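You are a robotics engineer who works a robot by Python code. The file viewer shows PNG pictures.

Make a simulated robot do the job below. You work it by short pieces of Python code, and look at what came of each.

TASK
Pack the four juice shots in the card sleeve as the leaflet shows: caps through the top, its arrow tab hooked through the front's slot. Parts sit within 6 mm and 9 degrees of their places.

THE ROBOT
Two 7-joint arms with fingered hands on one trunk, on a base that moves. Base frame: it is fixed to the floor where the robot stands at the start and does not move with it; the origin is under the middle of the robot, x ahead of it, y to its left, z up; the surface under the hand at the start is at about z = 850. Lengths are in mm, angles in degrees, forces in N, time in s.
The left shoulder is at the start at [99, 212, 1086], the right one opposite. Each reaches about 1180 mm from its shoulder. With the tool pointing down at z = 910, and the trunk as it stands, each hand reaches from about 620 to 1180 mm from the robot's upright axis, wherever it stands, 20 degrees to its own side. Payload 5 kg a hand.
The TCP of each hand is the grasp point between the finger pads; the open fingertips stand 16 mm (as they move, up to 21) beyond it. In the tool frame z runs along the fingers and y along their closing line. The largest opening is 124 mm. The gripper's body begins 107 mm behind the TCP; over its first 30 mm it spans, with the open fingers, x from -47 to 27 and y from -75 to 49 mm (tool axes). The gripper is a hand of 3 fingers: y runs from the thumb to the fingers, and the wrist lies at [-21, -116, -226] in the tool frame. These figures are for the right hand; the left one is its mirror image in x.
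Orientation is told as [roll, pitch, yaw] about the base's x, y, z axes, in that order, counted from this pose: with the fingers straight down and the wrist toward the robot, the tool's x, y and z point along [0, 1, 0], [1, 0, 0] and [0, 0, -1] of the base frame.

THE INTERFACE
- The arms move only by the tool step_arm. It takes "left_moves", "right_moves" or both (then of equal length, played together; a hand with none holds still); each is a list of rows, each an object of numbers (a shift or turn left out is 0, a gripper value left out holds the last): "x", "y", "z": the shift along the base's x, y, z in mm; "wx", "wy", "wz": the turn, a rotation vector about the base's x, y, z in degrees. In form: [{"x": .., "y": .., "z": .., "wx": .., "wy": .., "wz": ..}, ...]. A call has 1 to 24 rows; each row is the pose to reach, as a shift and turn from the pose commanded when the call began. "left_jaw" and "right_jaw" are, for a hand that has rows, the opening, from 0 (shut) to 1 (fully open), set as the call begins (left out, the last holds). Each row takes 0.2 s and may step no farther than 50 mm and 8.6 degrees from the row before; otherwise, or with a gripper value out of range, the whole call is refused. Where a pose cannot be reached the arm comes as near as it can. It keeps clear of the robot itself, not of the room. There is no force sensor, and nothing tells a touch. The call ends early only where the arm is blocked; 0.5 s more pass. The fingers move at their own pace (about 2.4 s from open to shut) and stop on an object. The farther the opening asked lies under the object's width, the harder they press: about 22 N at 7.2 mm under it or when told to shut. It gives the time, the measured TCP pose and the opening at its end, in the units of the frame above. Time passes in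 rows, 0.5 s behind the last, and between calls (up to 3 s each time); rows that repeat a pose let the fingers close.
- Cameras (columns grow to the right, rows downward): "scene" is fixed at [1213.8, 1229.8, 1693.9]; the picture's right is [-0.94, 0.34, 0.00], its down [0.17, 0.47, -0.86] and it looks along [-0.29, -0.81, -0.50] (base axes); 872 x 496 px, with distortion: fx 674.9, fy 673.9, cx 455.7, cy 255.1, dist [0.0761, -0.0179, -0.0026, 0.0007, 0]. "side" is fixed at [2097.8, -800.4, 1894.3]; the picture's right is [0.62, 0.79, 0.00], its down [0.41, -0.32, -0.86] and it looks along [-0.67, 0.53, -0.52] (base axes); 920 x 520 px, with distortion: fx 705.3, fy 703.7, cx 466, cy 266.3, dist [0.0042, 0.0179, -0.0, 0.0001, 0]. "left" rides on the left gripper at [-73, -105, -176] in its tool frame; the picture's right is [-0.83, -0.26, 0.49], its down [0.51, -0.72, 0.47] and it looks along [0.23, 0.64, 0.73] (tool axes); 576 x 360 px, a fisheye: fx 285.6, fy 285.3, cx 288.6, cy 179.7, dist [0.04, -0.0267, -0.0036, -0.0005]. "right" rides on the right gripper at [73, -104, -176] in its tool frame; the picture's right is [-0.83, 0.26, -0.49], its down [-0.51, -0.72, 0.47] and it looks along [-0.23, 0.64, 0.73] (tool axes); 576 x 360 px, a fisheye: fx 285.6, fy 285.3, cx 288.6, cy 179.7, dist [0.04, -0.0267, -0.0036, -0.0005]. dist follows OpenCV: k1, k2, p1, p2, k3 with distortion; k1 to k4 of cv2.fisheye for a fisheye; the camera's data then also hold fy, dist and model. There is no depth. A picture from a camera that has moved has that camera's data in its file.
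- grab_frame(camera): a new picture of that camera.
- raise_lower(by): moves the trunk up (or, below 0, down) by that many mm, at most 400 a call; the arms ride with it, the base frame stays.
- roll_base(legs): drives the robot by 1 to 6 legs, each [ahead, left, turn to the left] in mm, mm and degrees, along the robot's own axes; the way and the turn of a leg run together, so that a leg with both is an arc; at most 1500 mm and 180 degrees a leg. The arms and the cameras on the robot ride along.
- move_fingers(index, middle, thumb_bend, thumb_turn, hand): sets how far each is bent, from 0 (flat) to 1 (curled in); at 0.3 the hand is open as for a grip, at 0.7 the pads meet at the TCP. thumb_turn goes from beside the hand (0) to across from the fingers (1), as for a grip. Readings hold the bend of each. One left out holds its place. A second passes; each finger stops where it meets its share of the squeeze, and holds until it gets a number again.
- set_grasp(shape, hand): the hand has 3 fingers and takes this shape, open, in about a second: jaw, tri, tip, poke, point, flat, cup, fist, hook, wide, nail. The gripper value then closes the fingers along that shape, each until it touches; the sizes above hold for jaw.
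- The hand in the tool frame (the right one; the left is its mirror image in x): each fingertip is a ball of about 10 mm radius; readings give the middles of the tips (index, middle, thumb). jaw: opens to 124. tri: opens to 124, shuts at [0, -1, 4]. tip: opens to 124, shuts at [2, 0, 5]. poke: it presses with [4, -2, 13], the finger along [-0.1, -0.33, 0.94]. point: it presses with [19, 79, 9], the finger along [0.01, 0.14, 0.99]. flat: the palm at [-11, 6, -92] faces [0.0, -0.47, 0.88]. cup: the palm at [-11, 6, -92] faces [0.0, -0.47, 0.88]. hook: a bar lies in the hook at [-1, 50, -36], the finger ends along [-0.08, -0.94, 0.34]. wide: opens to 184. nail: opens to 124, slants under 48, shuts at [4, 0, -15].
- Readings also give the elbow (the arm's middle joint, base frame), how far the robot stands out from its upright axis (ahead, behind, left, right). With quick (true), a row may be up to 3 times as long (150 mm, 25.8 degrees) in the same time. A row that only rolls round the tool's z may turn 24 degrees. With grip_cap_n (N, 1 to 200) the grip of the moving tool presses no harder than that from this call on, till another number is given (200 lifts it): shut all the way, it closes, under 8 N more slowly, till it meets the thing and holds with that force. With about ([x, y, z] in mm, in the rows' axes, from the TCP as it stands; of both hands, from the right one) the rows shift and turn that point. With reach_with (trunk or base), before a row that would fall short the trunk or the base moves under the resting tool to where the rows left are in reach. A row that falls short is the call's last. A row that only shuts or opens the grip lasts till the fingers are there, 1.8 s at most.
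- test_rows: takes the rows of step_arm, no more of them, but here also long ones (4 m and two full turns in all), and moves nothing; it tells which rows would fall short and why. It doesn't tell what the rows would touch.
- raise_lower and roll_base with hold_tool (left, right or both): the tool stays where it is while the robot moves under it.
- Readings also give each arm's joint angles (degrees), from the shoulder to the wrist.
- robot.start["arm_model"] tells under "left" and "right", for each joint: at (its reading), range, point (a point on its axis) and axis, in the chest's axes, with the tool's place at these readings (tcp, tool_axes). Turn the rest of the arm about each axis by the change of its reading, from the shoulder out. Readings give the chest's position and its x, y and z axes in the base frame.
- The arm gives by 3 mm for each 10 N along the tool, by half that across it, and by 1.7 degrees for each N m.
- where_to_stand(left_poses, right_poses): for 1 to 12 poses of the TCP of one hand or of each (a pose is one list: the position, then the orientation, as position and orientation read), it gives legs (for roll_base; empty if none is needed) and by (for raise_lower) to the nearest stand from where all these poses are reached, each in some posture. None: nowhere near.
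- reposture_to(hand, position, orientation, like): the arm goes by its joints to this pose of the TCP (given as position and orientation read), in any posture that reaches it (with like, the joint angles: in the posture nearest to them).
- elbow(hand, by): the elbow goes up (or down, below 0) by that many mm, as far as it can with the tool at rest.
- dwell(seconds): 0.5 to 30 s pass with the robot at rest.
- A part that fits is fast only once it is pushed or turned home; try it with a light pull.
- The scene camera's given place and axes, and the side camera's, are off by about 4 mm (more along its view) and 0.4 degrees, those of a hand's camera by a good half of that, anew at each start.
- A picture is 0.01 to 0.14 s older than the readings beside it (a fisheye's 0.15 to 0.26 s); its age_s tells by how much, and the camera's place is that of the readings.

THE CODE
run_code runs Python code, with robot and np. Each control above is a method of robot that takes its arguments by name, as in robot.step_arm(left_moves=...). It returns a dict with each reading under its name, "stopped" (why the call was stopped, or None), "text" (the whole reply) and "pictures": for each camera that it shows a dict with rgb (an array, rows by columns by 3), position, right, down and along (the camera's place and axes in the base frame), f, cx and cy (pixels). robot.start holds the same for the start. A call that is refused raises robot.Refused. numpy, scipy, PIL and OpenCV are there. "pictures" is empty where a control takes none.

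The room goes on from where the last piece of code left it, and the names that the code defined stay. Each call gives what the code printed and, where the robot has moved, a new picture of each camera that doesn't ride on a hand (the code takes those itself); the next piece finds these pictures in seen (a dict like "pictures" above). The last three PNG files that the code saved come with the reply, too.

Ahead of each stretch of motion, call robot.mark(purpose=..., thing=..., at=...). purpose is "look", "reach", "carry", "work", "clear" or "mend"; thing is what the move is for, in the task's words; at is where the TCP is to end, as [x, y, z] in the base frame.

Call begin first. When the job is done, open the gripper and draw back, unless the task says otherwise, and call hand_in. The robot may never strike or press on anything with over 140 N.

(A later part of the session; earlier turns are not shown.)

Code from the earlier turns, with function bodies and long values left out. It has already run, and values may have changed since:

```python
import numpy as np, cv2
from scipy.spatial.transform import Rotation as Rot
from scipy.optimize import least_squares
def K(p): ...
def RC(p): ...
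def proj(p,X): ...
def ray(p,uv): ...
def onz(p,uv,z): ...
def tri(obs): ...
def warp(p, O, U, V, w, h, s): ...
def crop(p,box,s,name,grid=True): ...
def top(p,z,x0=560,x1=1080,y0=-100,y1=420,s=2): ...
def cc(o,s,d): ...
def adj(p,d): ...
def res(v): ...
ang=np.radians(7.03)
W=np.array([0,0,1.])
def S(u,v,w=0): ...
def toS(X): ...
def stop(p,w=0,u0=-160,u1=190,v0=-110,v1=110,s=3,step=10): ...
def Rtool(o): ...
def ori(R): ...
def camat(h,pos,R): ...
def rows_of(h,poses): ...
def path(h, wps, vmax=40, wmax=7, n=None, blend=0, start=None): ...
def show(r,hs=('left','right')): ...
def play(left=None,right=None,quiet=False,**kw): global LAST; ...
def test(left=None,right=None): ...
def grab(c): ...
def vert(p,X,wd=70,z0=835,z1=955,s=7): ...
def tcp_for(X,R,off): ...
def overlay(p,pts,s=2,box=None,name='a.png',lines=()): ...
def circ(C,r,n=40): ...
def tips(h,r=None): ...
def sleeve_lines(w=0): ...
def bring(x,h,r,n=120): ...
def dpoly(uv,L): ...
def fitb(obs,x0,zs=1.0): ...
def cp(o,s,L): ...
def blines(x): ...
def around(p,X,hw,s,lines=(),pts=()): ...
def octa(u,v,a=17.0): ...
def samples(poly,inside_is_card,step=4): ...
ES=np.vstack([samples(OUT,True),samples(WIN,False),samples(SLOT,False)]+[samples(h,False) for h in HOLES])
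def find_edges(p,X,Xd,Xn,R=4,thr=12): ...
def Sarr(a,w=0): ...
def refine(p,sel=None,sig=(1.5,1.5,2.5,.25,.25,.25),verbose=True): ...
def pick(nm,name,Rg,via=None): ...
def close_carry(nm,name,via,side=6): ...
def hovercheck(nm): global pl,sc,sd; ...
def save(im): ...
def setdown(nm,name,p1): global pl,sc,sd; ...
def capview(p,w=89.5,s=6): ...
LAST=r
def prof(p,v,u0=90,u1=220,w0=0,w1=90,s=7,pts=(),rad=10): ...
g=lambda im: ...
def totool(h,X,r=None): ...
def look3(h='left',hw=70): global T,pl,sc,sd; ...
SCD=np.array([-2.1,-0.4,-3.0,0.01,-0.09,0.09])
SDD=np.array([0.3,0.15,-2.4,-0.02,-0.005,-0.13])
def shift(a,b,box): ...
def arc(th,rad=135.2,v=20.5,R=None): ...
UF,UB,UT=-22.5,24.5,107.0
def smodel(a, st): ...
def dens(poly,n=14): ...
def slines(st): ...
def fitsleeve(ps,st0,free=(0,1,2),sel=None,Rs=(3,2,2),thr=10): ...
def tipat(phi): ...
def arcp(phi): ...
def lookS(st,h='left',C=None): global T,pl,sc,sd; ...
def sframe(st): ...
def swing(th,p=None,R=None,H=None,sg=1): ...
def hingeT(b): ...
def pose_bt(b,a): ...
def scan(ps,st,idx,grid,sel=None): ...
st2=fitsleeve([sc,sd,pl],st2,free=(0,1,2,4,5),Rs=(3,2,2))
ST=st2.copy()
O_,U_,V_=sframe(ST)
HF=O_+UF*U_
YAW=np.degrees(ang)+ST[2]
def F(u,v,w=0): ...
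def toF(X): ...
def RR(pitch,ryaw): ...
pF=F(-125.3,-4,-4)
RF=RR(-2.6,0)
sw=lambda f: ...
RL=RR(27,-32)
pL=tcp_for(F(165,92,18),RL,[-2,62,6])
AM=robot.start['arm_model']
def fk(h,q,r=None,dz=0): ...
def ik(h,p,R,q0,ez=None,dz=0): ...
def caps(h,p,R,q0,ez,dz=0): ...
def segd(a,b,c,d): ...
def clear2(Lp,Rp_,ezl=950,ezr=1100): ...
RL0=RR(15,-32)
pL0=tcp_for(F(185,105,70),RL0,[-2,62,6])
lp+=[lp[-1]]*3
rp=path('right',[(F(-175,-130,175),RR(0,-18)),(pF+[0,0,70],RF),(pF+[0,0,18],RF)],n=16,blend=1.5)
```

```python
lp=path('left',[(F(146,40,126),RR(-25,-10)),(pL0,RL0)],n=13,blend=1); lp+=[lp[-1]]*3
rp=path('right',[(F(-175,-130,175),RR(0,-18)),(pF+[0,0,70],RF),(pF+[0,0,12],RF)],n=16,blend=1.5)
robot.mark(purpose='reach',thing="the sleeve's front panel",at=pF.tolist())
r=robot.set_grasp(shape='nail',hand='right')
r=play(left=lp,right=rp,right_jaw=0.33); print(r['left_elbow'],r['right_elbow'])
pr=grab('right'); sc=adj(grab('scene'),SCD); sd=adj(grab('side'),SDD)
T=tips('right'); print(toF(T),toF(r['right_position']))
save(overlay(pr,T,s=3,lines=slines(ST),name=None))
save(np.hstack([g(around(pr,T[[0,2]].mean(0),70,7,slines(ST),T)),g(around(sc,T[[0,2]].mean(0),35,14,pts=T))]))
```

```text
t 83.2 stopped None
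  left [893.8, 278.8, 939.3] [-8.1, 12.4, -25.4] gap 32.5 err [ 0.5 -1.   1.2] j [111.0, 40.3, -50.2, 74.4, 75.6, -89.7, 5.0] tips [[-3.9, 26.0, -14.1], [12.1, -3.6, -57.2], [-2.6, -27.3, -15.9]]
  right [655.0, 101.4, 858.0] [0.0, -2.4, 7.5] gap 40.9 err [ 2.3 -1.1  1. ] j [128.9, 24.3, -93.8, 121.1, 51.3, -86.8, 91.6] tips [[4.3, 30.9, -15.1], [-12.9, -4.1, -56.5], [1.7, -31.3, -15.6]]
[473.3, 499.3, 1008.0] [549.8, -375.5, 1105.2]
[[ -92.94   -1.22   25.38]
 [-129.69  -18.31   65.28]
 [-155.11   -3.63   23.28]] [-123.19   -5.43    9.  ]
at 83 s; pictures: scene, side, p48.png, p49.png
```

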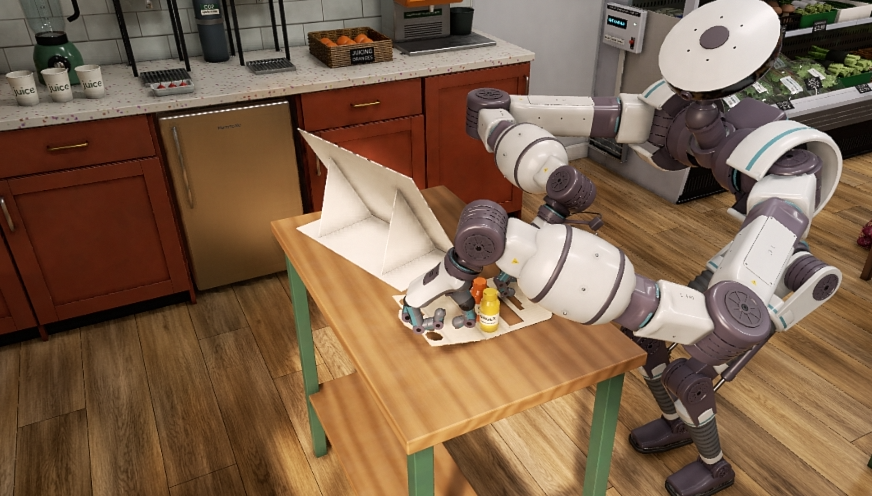

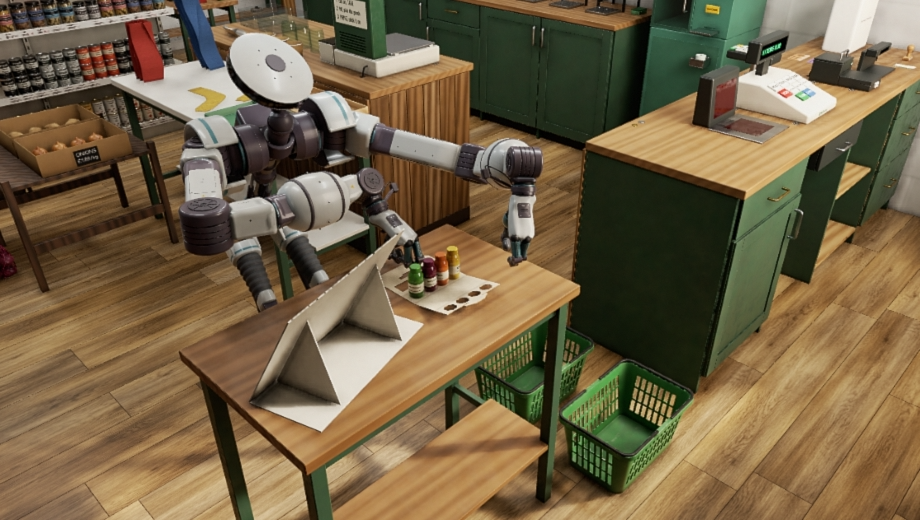

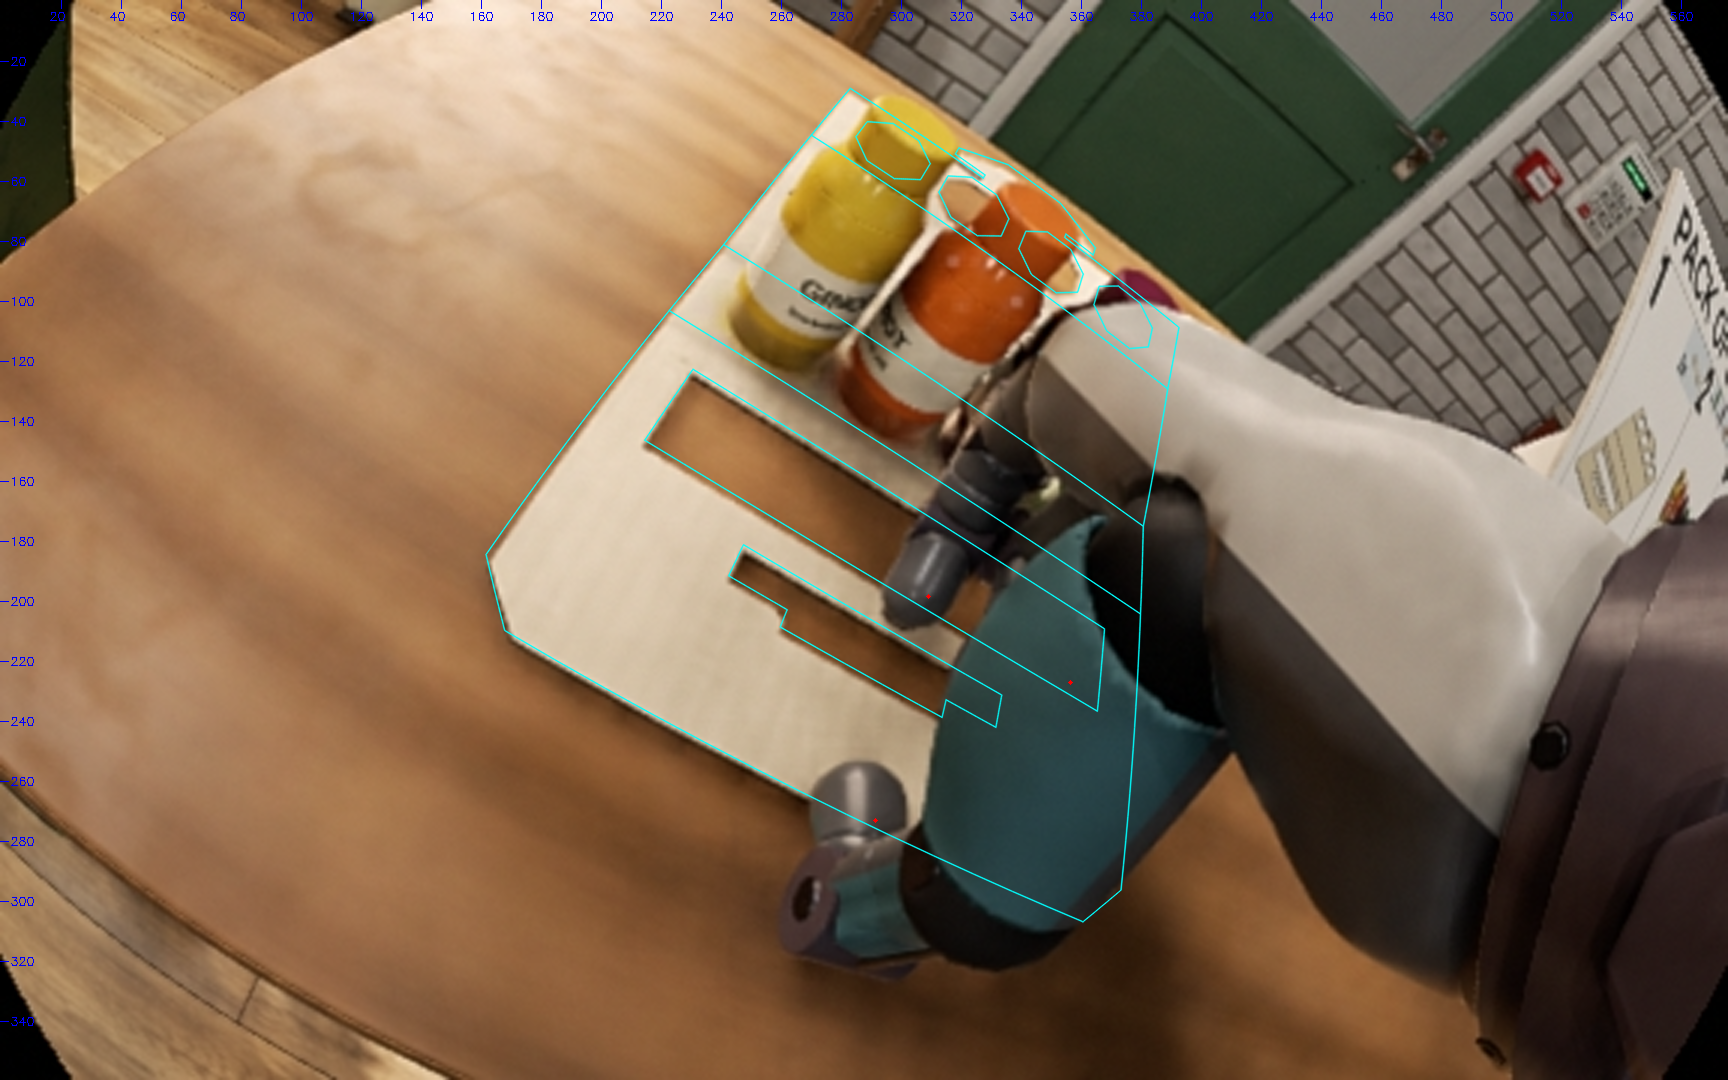

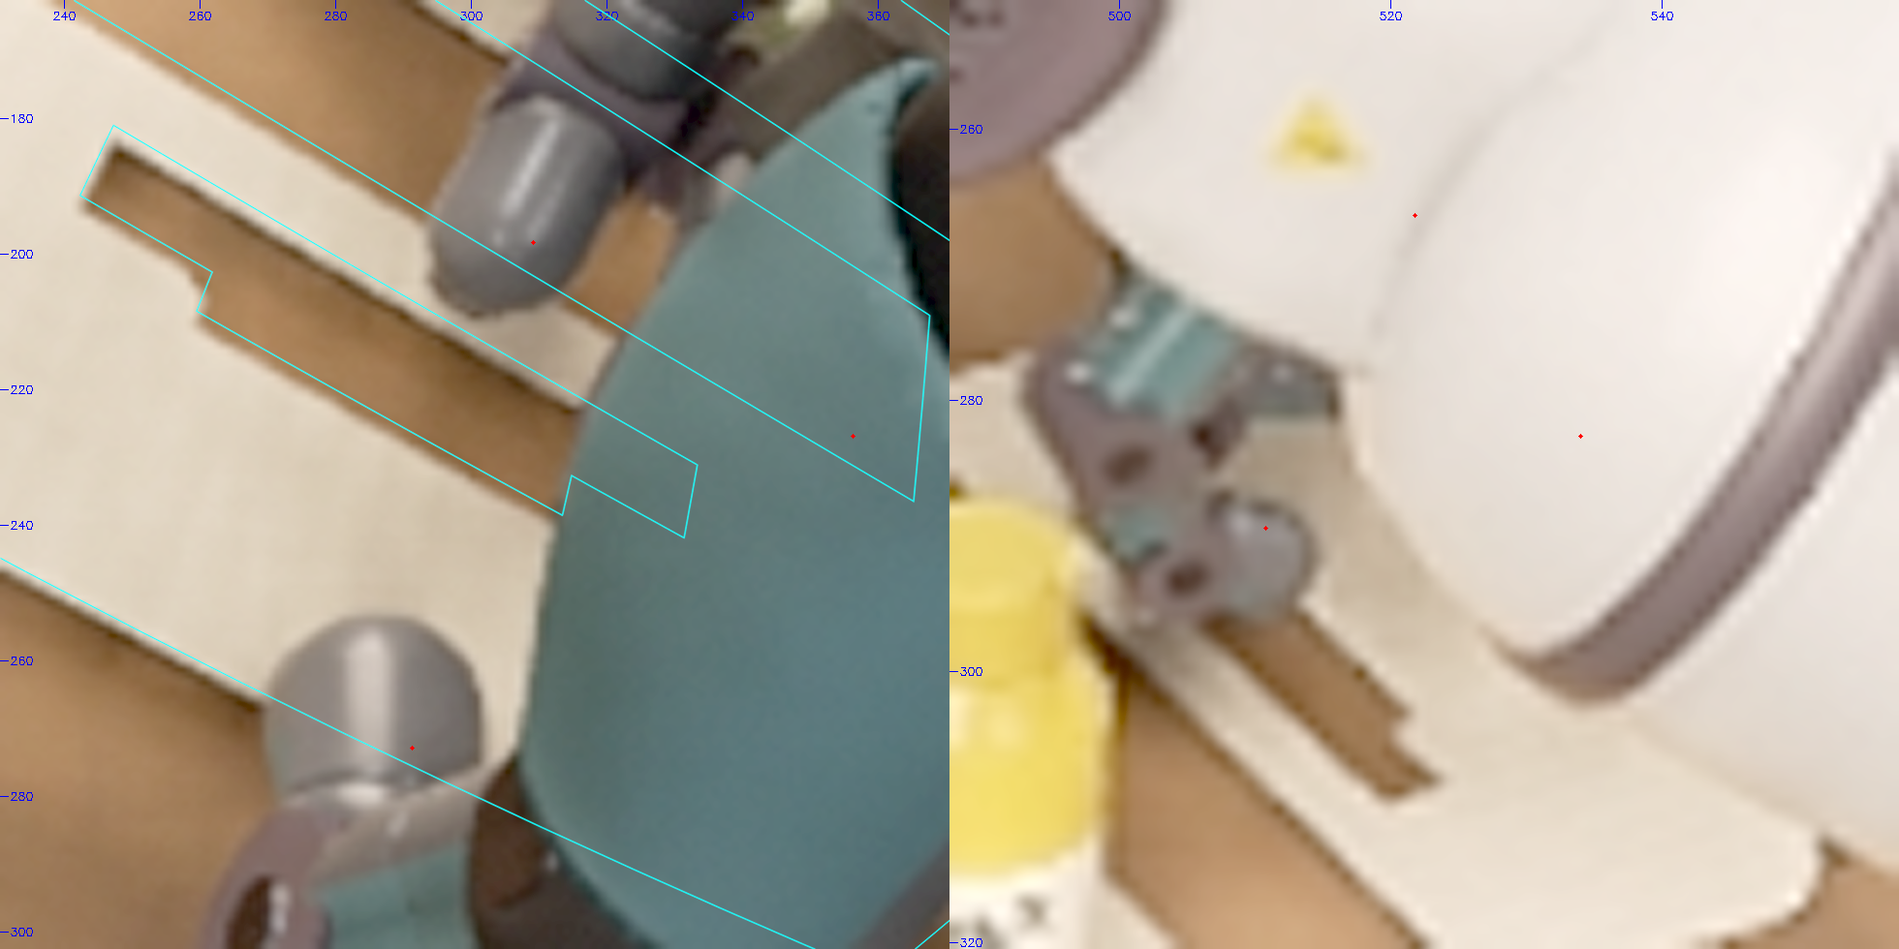

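```python
def refine2(p,st,sel=None,sig=(2,2,2.5,.25,.25,.25),Rs=(5,3,2)):
    E=ES if sel is None else ES[sel]; X=smodel(E[:,:2],st); Xd=smodel(E[:,:2]+E[:,2:4],st); Xn=smodel(E[:,:2]+E[:,4:6],st); d=np.zeros(7)
    for R in Rs:
        e,n,ok=find_edges(adj(p,d[:6]),X,Xd,Xn,R)
        f=lambda d: np.r_[(((proj(adj(p,d[:6]),X[ok])-e[ok])*n[ok]).sum(1)-d[6])/0.6,d[:6]/np.array(sig),d[6]/.5]
        s=least_squares(f,d,loss='cauchy'); d=s.x
    print('refine',d.round(2),ok.sum(),round(np.median(np.abs(s.fun[:-7]))*.6,2)); return adj(p,d[:6])
pr2=refine2(pr,ST,sel=ES[:,0]<UB)
print('cam',toF(pr2['position']),toF(pr['position']))
for w in (10,12,14): print(w,'nail',toF(onz(pr2,[(297.5,207)],849+w)),'index ball',toF(onz(pr2,[(305.5,197)],849+w+9)),'thumb ball',toF(onz(pr2,[(285.5,268)],849+w+9)))
```

```text
refine [-0.85 -2.55 -2.05  0.19 -0.28  0.05 -0.33] 153 0.08
cam [-232.92   72.    180.5 ] [-233.12   69.52  178.21]
10 nail [[-91.49  -0.24  10.  ]] index ball [[-85.7   -0.75  19.  ]] thumb ball [[-150.4    -0.44   19.  ]]
12 nail [[-93.15   0.61  12.  ]] index ball [[-87.52   0.15  21.  ]] thumb ball [[-151.42    0.46   21.  ]]
14 nail [[-94.81   1.45  14.  ]] index ball [[-89.34   1.05  23.  ]] thumb ball [[-152.45    1.36   23.  ]]
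at 83 s; pictures: none, as the robot has not moved
```

```python
pF=F(-131.6,-4.7,-4)
r=play(right=[(pF+U_*2+[0,0,9],RF),(pF+[0,0,5],RF),(pF+[0,0,3],RF)])
pr=grab('right'); pr2=refine2(pr,ST,sel=ES[:,0]<UB); print('cam',toF(pr2['position']),toF(pr['position']))
save(g(crop(pr,(245,175,335,300),9,None)))
for w in (1,3): print(w,'nail',toF(onz(pr2,[(297.5,207)],849+w)),'thumb ball',toF(onz(pr2,[(285.5,268)],849+w+9)))
```

```text
t 84.3 stopped None
  right [648.0, 101.8, 848.4] [-0.2, -2.5, 7.5] gap 40.9 err [1.4 0.8 0.4] j [128.6, 24.5, -94.9, 122.3, 50.3, -86.8, 93.0] tips [[4.3, 30.9, -15.1], [-12.9, -4.1, -56.5], [1.7, -31.3, -15.6]]
refine [-1.56 -1.38 -1.15  0.23 -0.14 -0.04 -0.32] 147 0.07
cam [-241.28   70.95  168.72] [-241.1    68.68  168.01]
1 nail [[-102.35    0.29    1.  ]] thumb ball [[-160.32    0.19   10.  ]]
3 nail [[-104.01    1.14    3.  ]] thumb ball [[-161.34    1.08   12.  ]]
at 84 s; pictures: scene, side, p50.png
```

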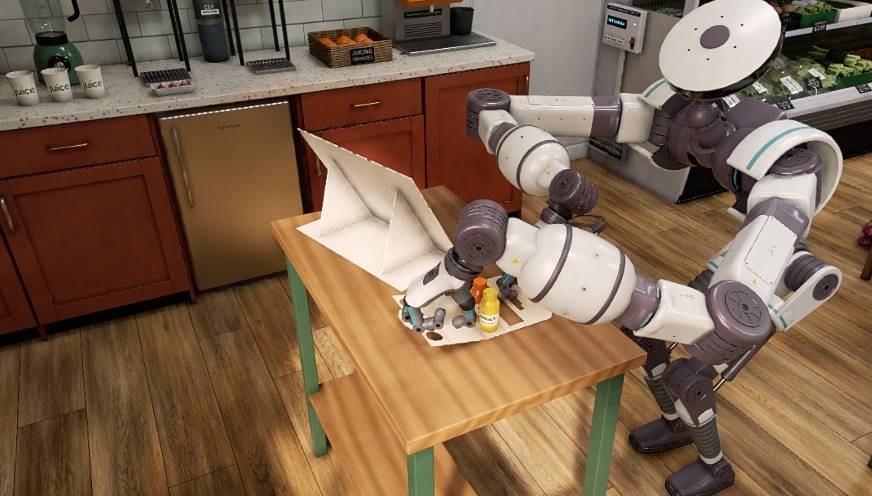

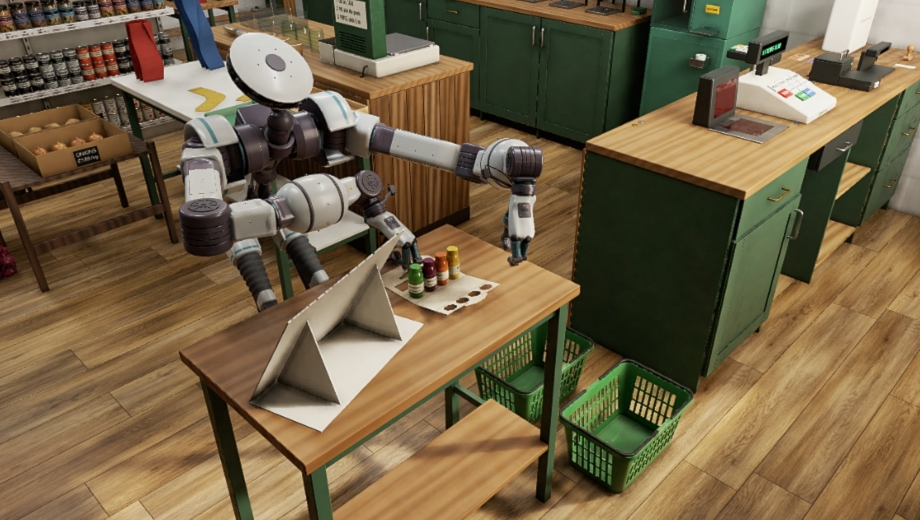

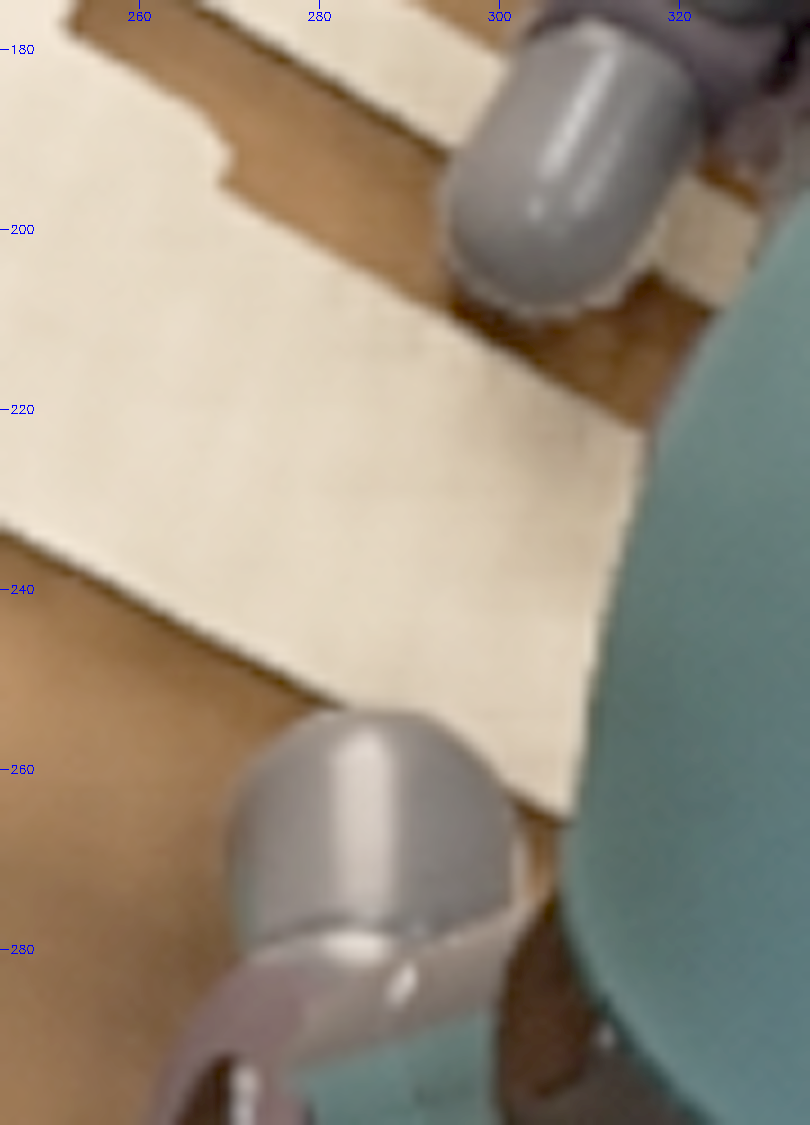

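```python
pF=F(-130.2,-4.7,-4.5)
r=play(right=[(pF+[0,0,1.5],RF),(pF+[0,0,-1],RF),(pF+[0,0,-3],RF),(pF+[0,0,-3],RF)])
pa=grab('right'); pr2=refine2(pa,ST,sel=ES[:,0]<UB); print('cam',toF(pr2['position']),toF(pa['position']))
robot.mark(purpose='work',thing="the sleeve's front panel",at=swing(38,pF,RF,HF,-1)[0].tolist())
r=play(right=[(pF+[0,0,-3],RF)]*2,right_jaw=0.0,grip_cap_n=10); print(r['right_bend'])
pr=grab('right')
save(np.hstack([g(crop(pa,(245,175,335,300),8,None)),g(crop(pr,(245,175,335,300),8,None))]))
```

```text
t 85.3 stopped None
  right [646.9, 101.1, 845.2] [0.0, -2.2, 7.4] gap 41.5 err [-1.1 -0.1  3.7] j [128.2, 24.4, -95.0, 122.0, 50.0, -86.6, 92.9] tips [[4.3, 30.9, -15.1], [-12.9, -4.1, -56.5], [1.7, -30.9, -17.2]]
refine [-2.48 -0.3  -0.89  0.05 -0.19  0.02 -0.32] 147 0.08
cam [-241.24   71.4   165.15] [-240.25   68.97  165.61]
t 86.3 stopped None
  right [646.7, 101.1, 845.0] [0.0, -2.4, 7.5] gap 37.7 err [-1.3 -0.1  3.5] j [128.1, 24.4, -95.0, 122.1, 49.9, -86.6, 93.0] tips [[4.1, 28.7, -15.6], [-12.9, -4.1, -56.5], [1.7, -25.4, -16.8]]
[0.69, 0.93, 0.5, 1.0]
at 86 s; pictures: scene, side, p51.png
```

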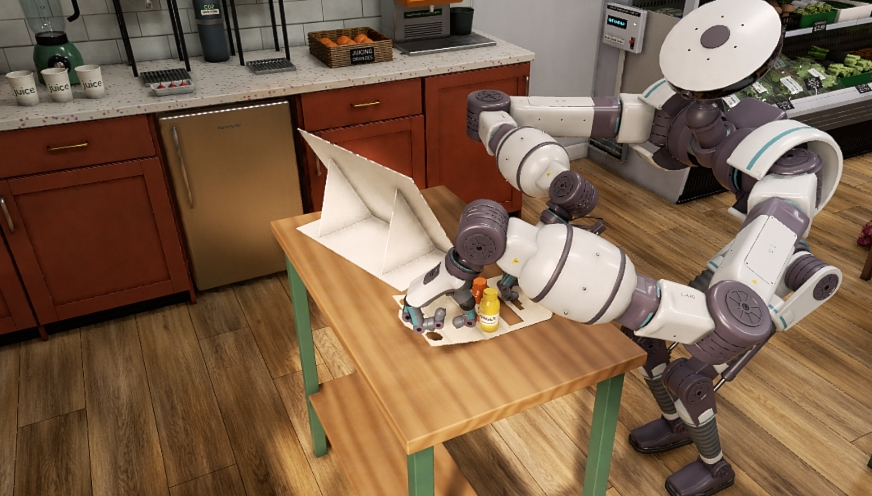

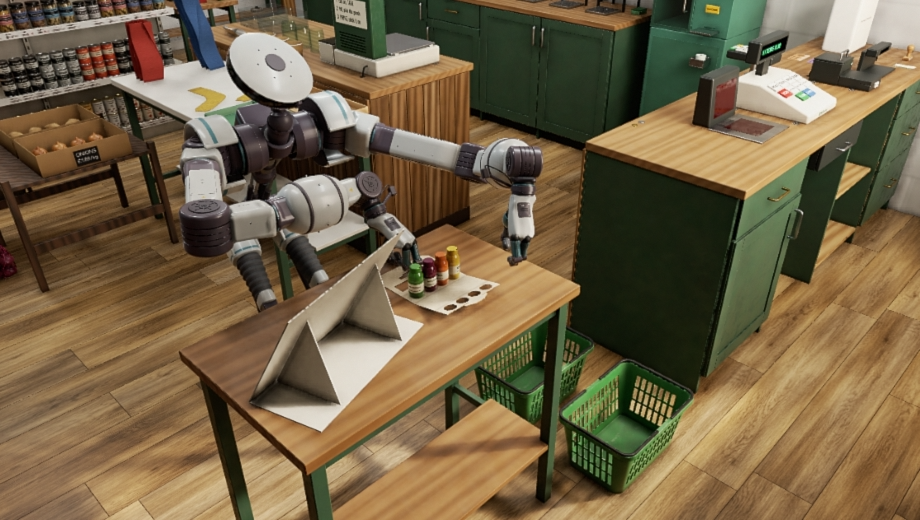

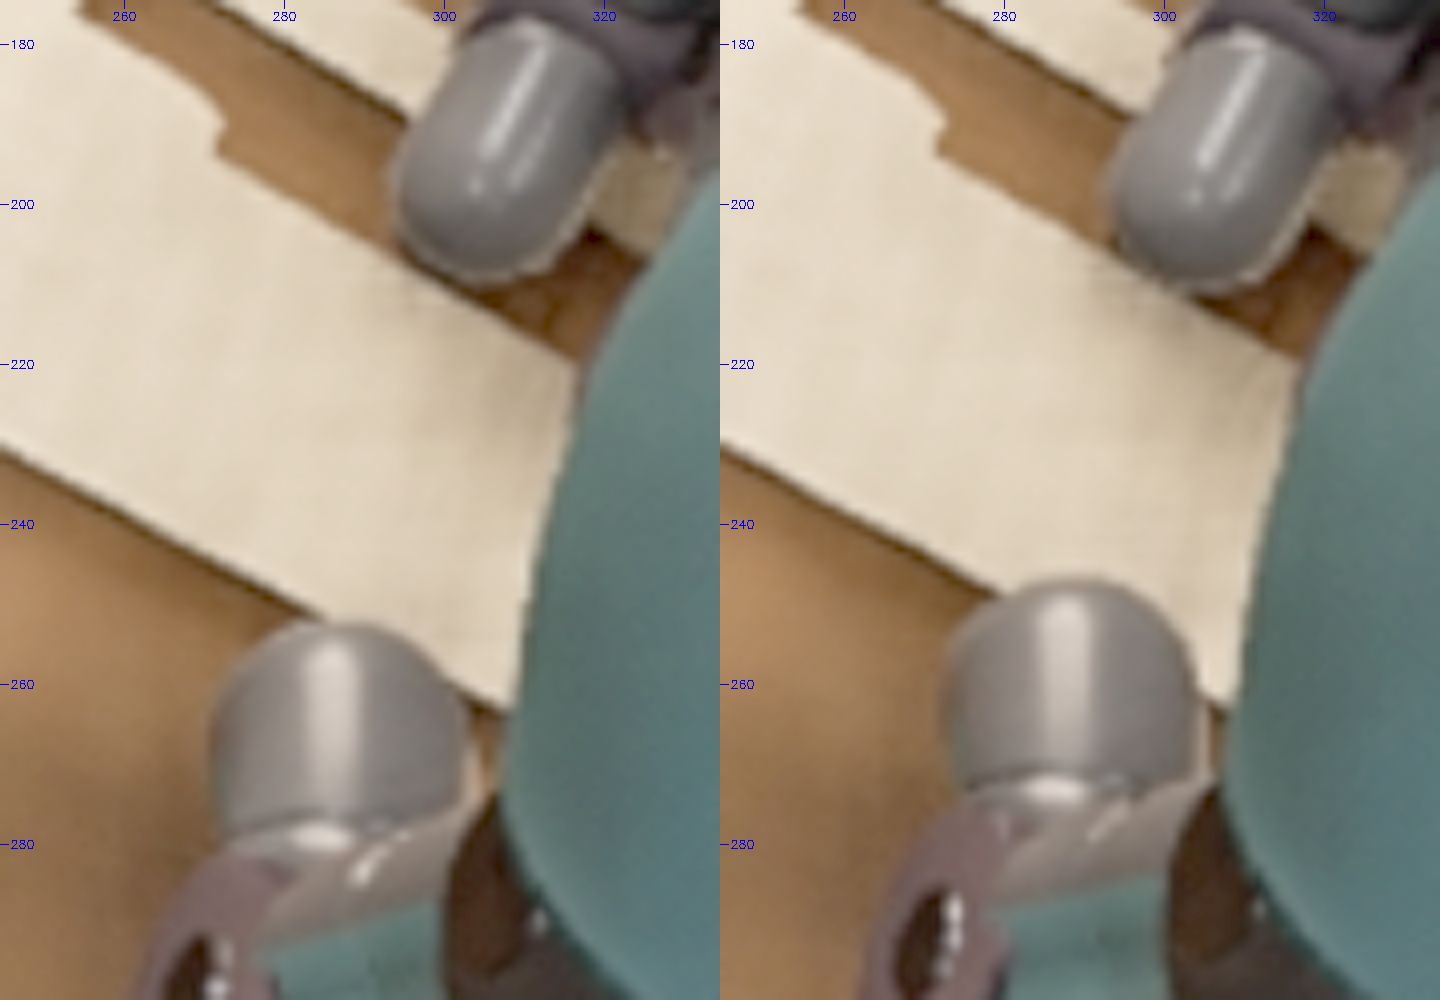

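```python
pa=pr
r=robot.dwell(seconds=1.5); LAST=r; show(r,['right']); print(r['right_bend'])
pr=grab('right')
save(np.hstack([g(crop(pa,(245,175,335,300),8,None)),g(crop(pr,(245,175,335,300),8,None))]))
```

```text
t 87.8 stopped None
  right [647.2, 101.5, 842.7] [0.0, -2.4, 7.4] gap 35.2 err [-0.8  0.3  1.2] j [128.1, 24.4, -95.0, 122.1, 49.9, -86.6, 93.0] tips [[3.9, 27.7, -15.5], [-12.6, -4.0, -64.9], [2.0, -24.5, -16.2]]
[0.7, 0.97, 0.5, 1.0]
at 88 s; pictures: scene, side, p52.png
```

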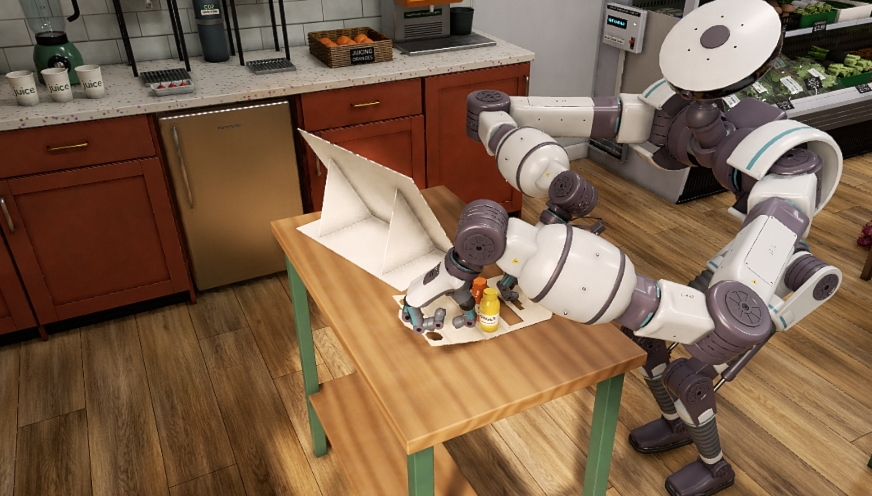

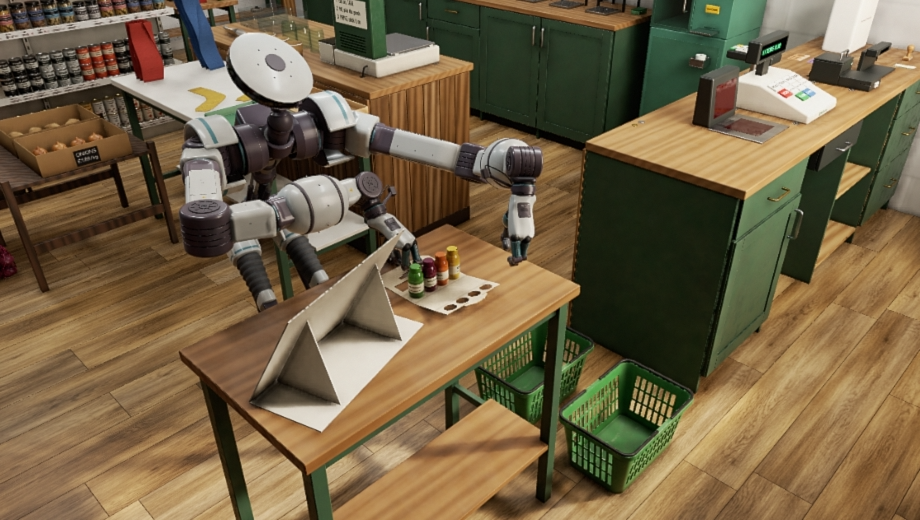

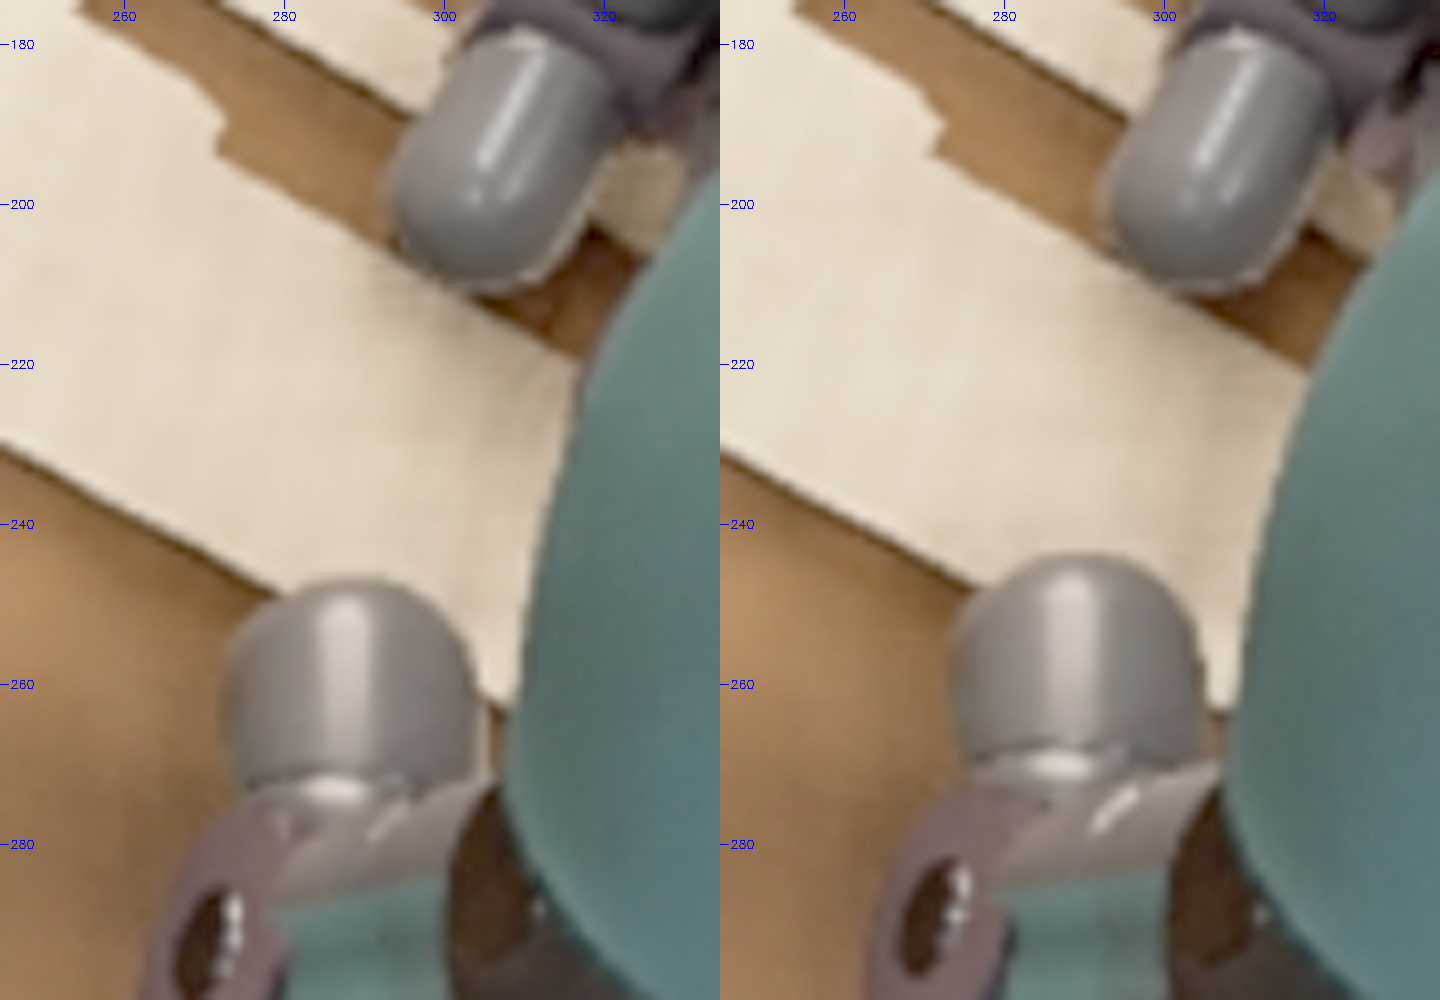

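```python
sw=lambda f: swing(f,pF,RF,HF,-1)
r=play(right=[(pF+[0,0,-1.5],RF)]+[sw(t) for t in (0,0.8,2,3.7,6,9,12.5,16,19,21)]); print(r['right_elbow'])
pa=pr; pr=grab('right'); sc=adj(grab('scene'),SCD); sd=adj(grab('side'),SDD)
st=ST.copy(); st[3]=20.5; T=tips('right')
save(overlay(pr,T,s=3,lines=slines(st),name=None))
save(np.hstack([around(sc,F(-60,0,50),60,8,slines(st),T),around(sd,F(-60,0,50),48,10,slines(st),T)]))
```

```text
t 90.5 stopped None
  right [652.5, 102.2, 883.6] [0.3, 18.3, 7.5] gap 18.5 err [-0.9  0.3  0.2] j [129.6, 22.6, -88.0, 108.7, 75.9, -88.2, 78.7] tips [[5.3, 18.3, -13.8], [-12.8, -4.2, -56.4], [2.7, -19.1, -15.7]]
[553.9, -362.9, 1113.4]
at 91 s; pictures: scene, side, p53.png, p54.png
```

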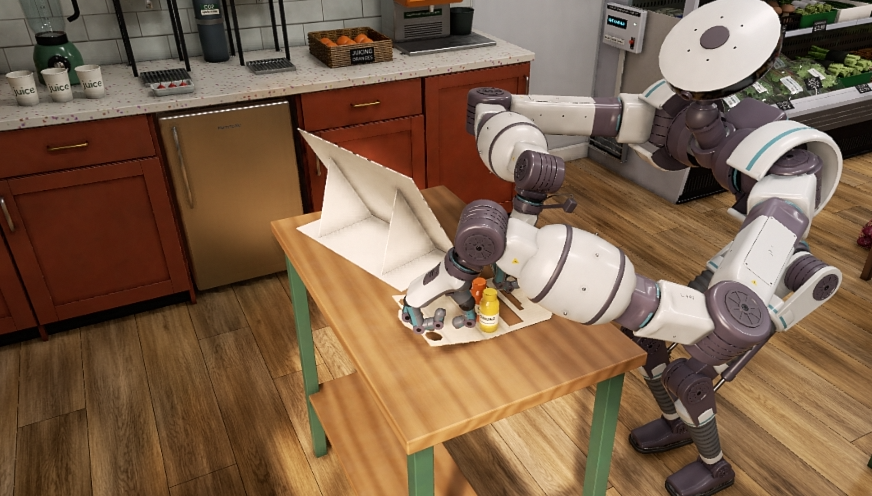

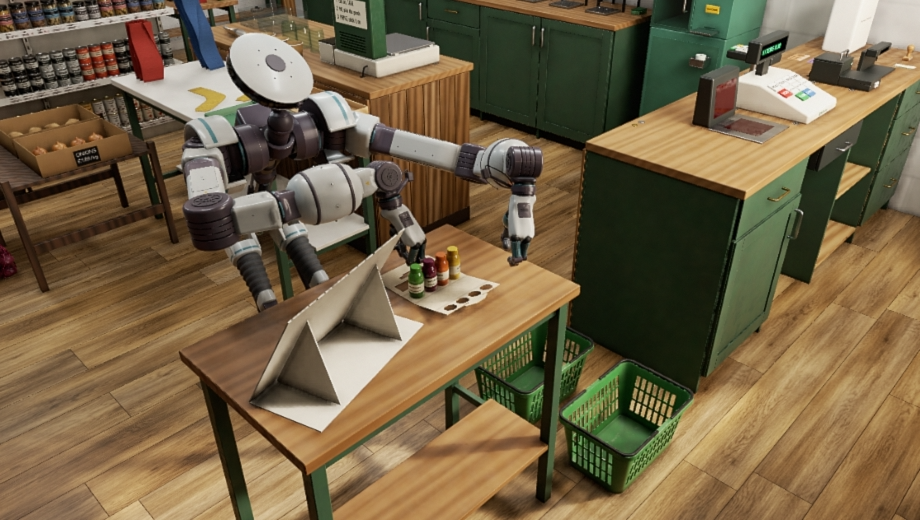

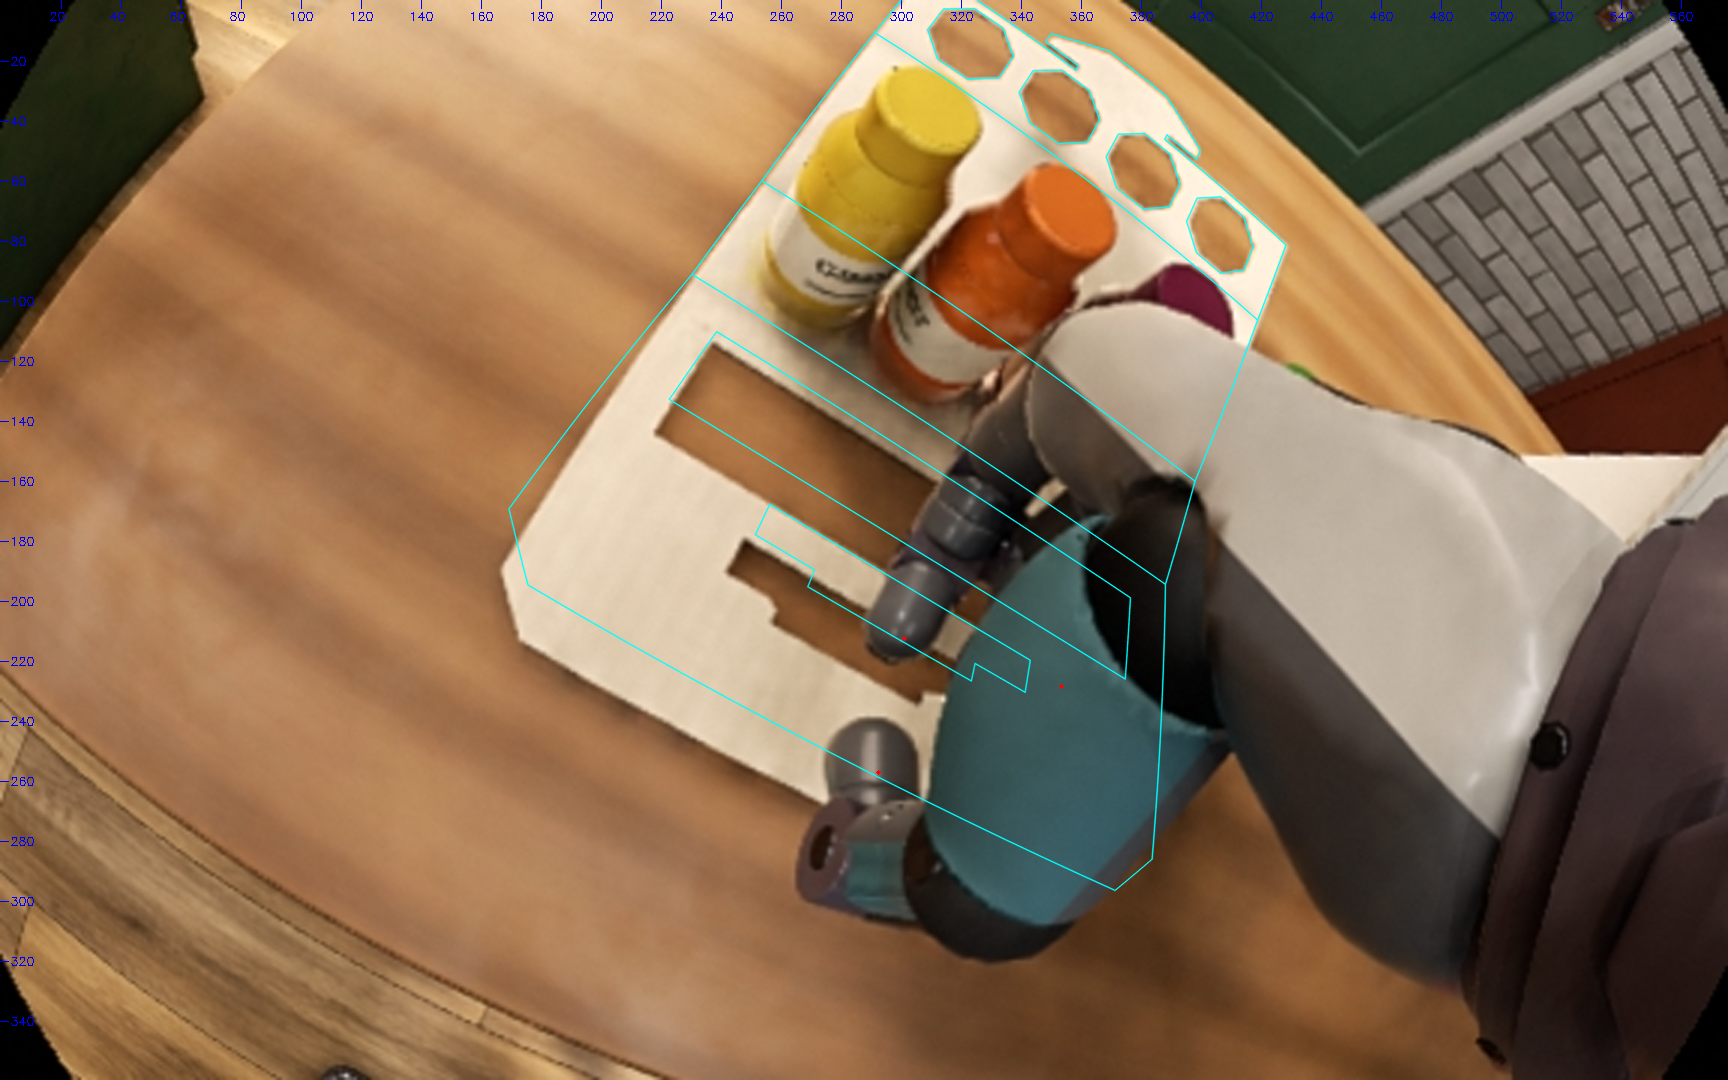

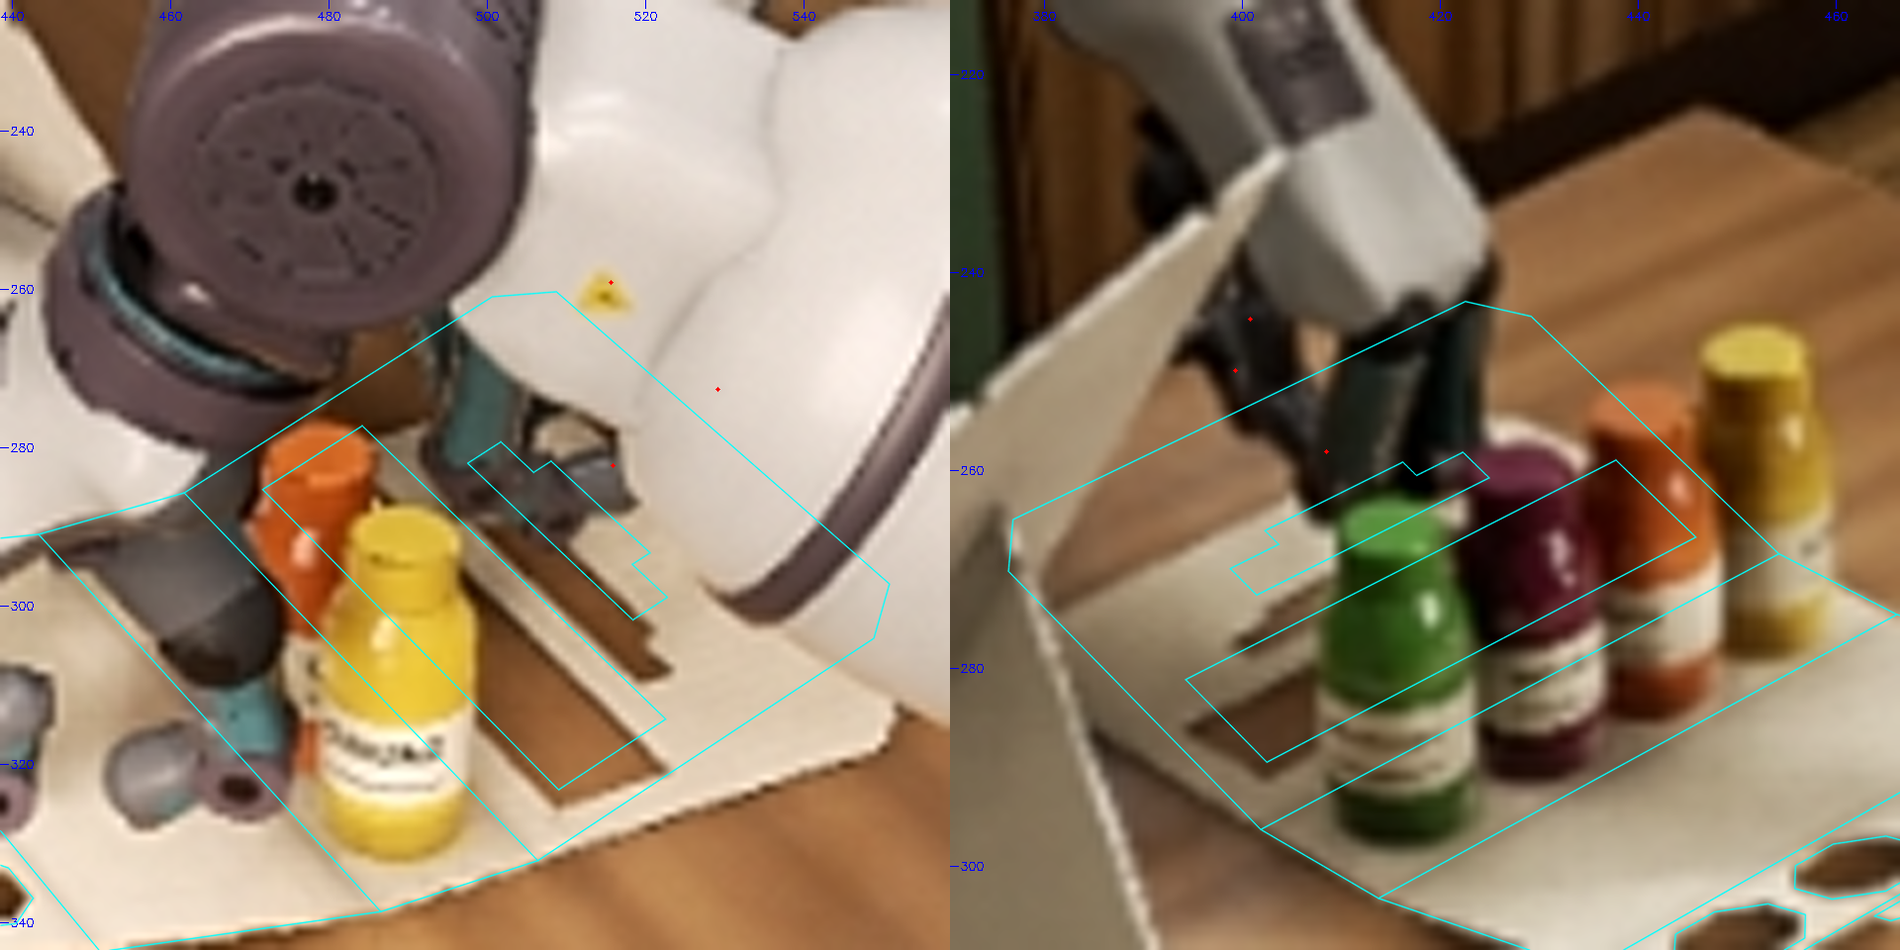

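```python
st=fitsleeve([sc,sd],ST,free=range(6)); 
print(fitsleeve([refine2(pr,st,sel=ES[:,0]>-30)],st,free=(3,),sel=ES[:,0]<UF))
ST=st; O_,U_,V_=sframe(ST); HB=O_+UB*U_; HF=O_+UF*U_; YAW=np.degrees(ang)+ST[2]
RF=RR(-1.0,0); pF=F(-129.2,-4.7,-4.5)
robot.mark(purpose='mend',thing="the sleeve's front panel",at=pF.tolist())
ps=path('right',[(pF+[0,0,9],RF)],n=5)
r=play(right=ps+[(pF+[0,0,w],RF) for w in (5,3)],right_jaw=0.33)
pa=grab('right'); pr2=refine2(pa,ST,sel=ES[:,0]<UB); print('cam',toF(pr2['position']),toF(pa['position']))
save(g(crop(pa,(245,175,335,300),8,None)))
```

```text
sleeve [-11.48  -0.16   0.48   0.46  11.32   1.73] [340, 383] 0.24
refine [-2.03  0.54  1.24 -0.4  -0.09 -0.36 -0.01] 205 0.13
sleeve [-11.48  -0.16   0.48  -1.23  11.32   1.73] [143] 0.37
[-11.48  -0.16   0.48  -1.23  11.32   1.73]
t 92.5 stopped None
  right [649.4, 102.0, 847.5] [0.1, -0.9, 7.4] gap 41.3 err [-0.2 -0.1  0. ] j [128.2, 24.3, -94.6, 121.0, 51.7, -86.2, 91.9] tips [[3.3, 31.0, -14.8], [-12.8, -4.2, -56.4], [2.9, -29.7, -15.6]]
refine [-1.67 -3.44 -0.88  0.32 -0.07 -0.09 -0.35] 149 0.1
cam [-234.4    71.22  172.18] [-235.84   67.88  170.7 ]
at 93 s; pictures: scene, side, p55.png
```

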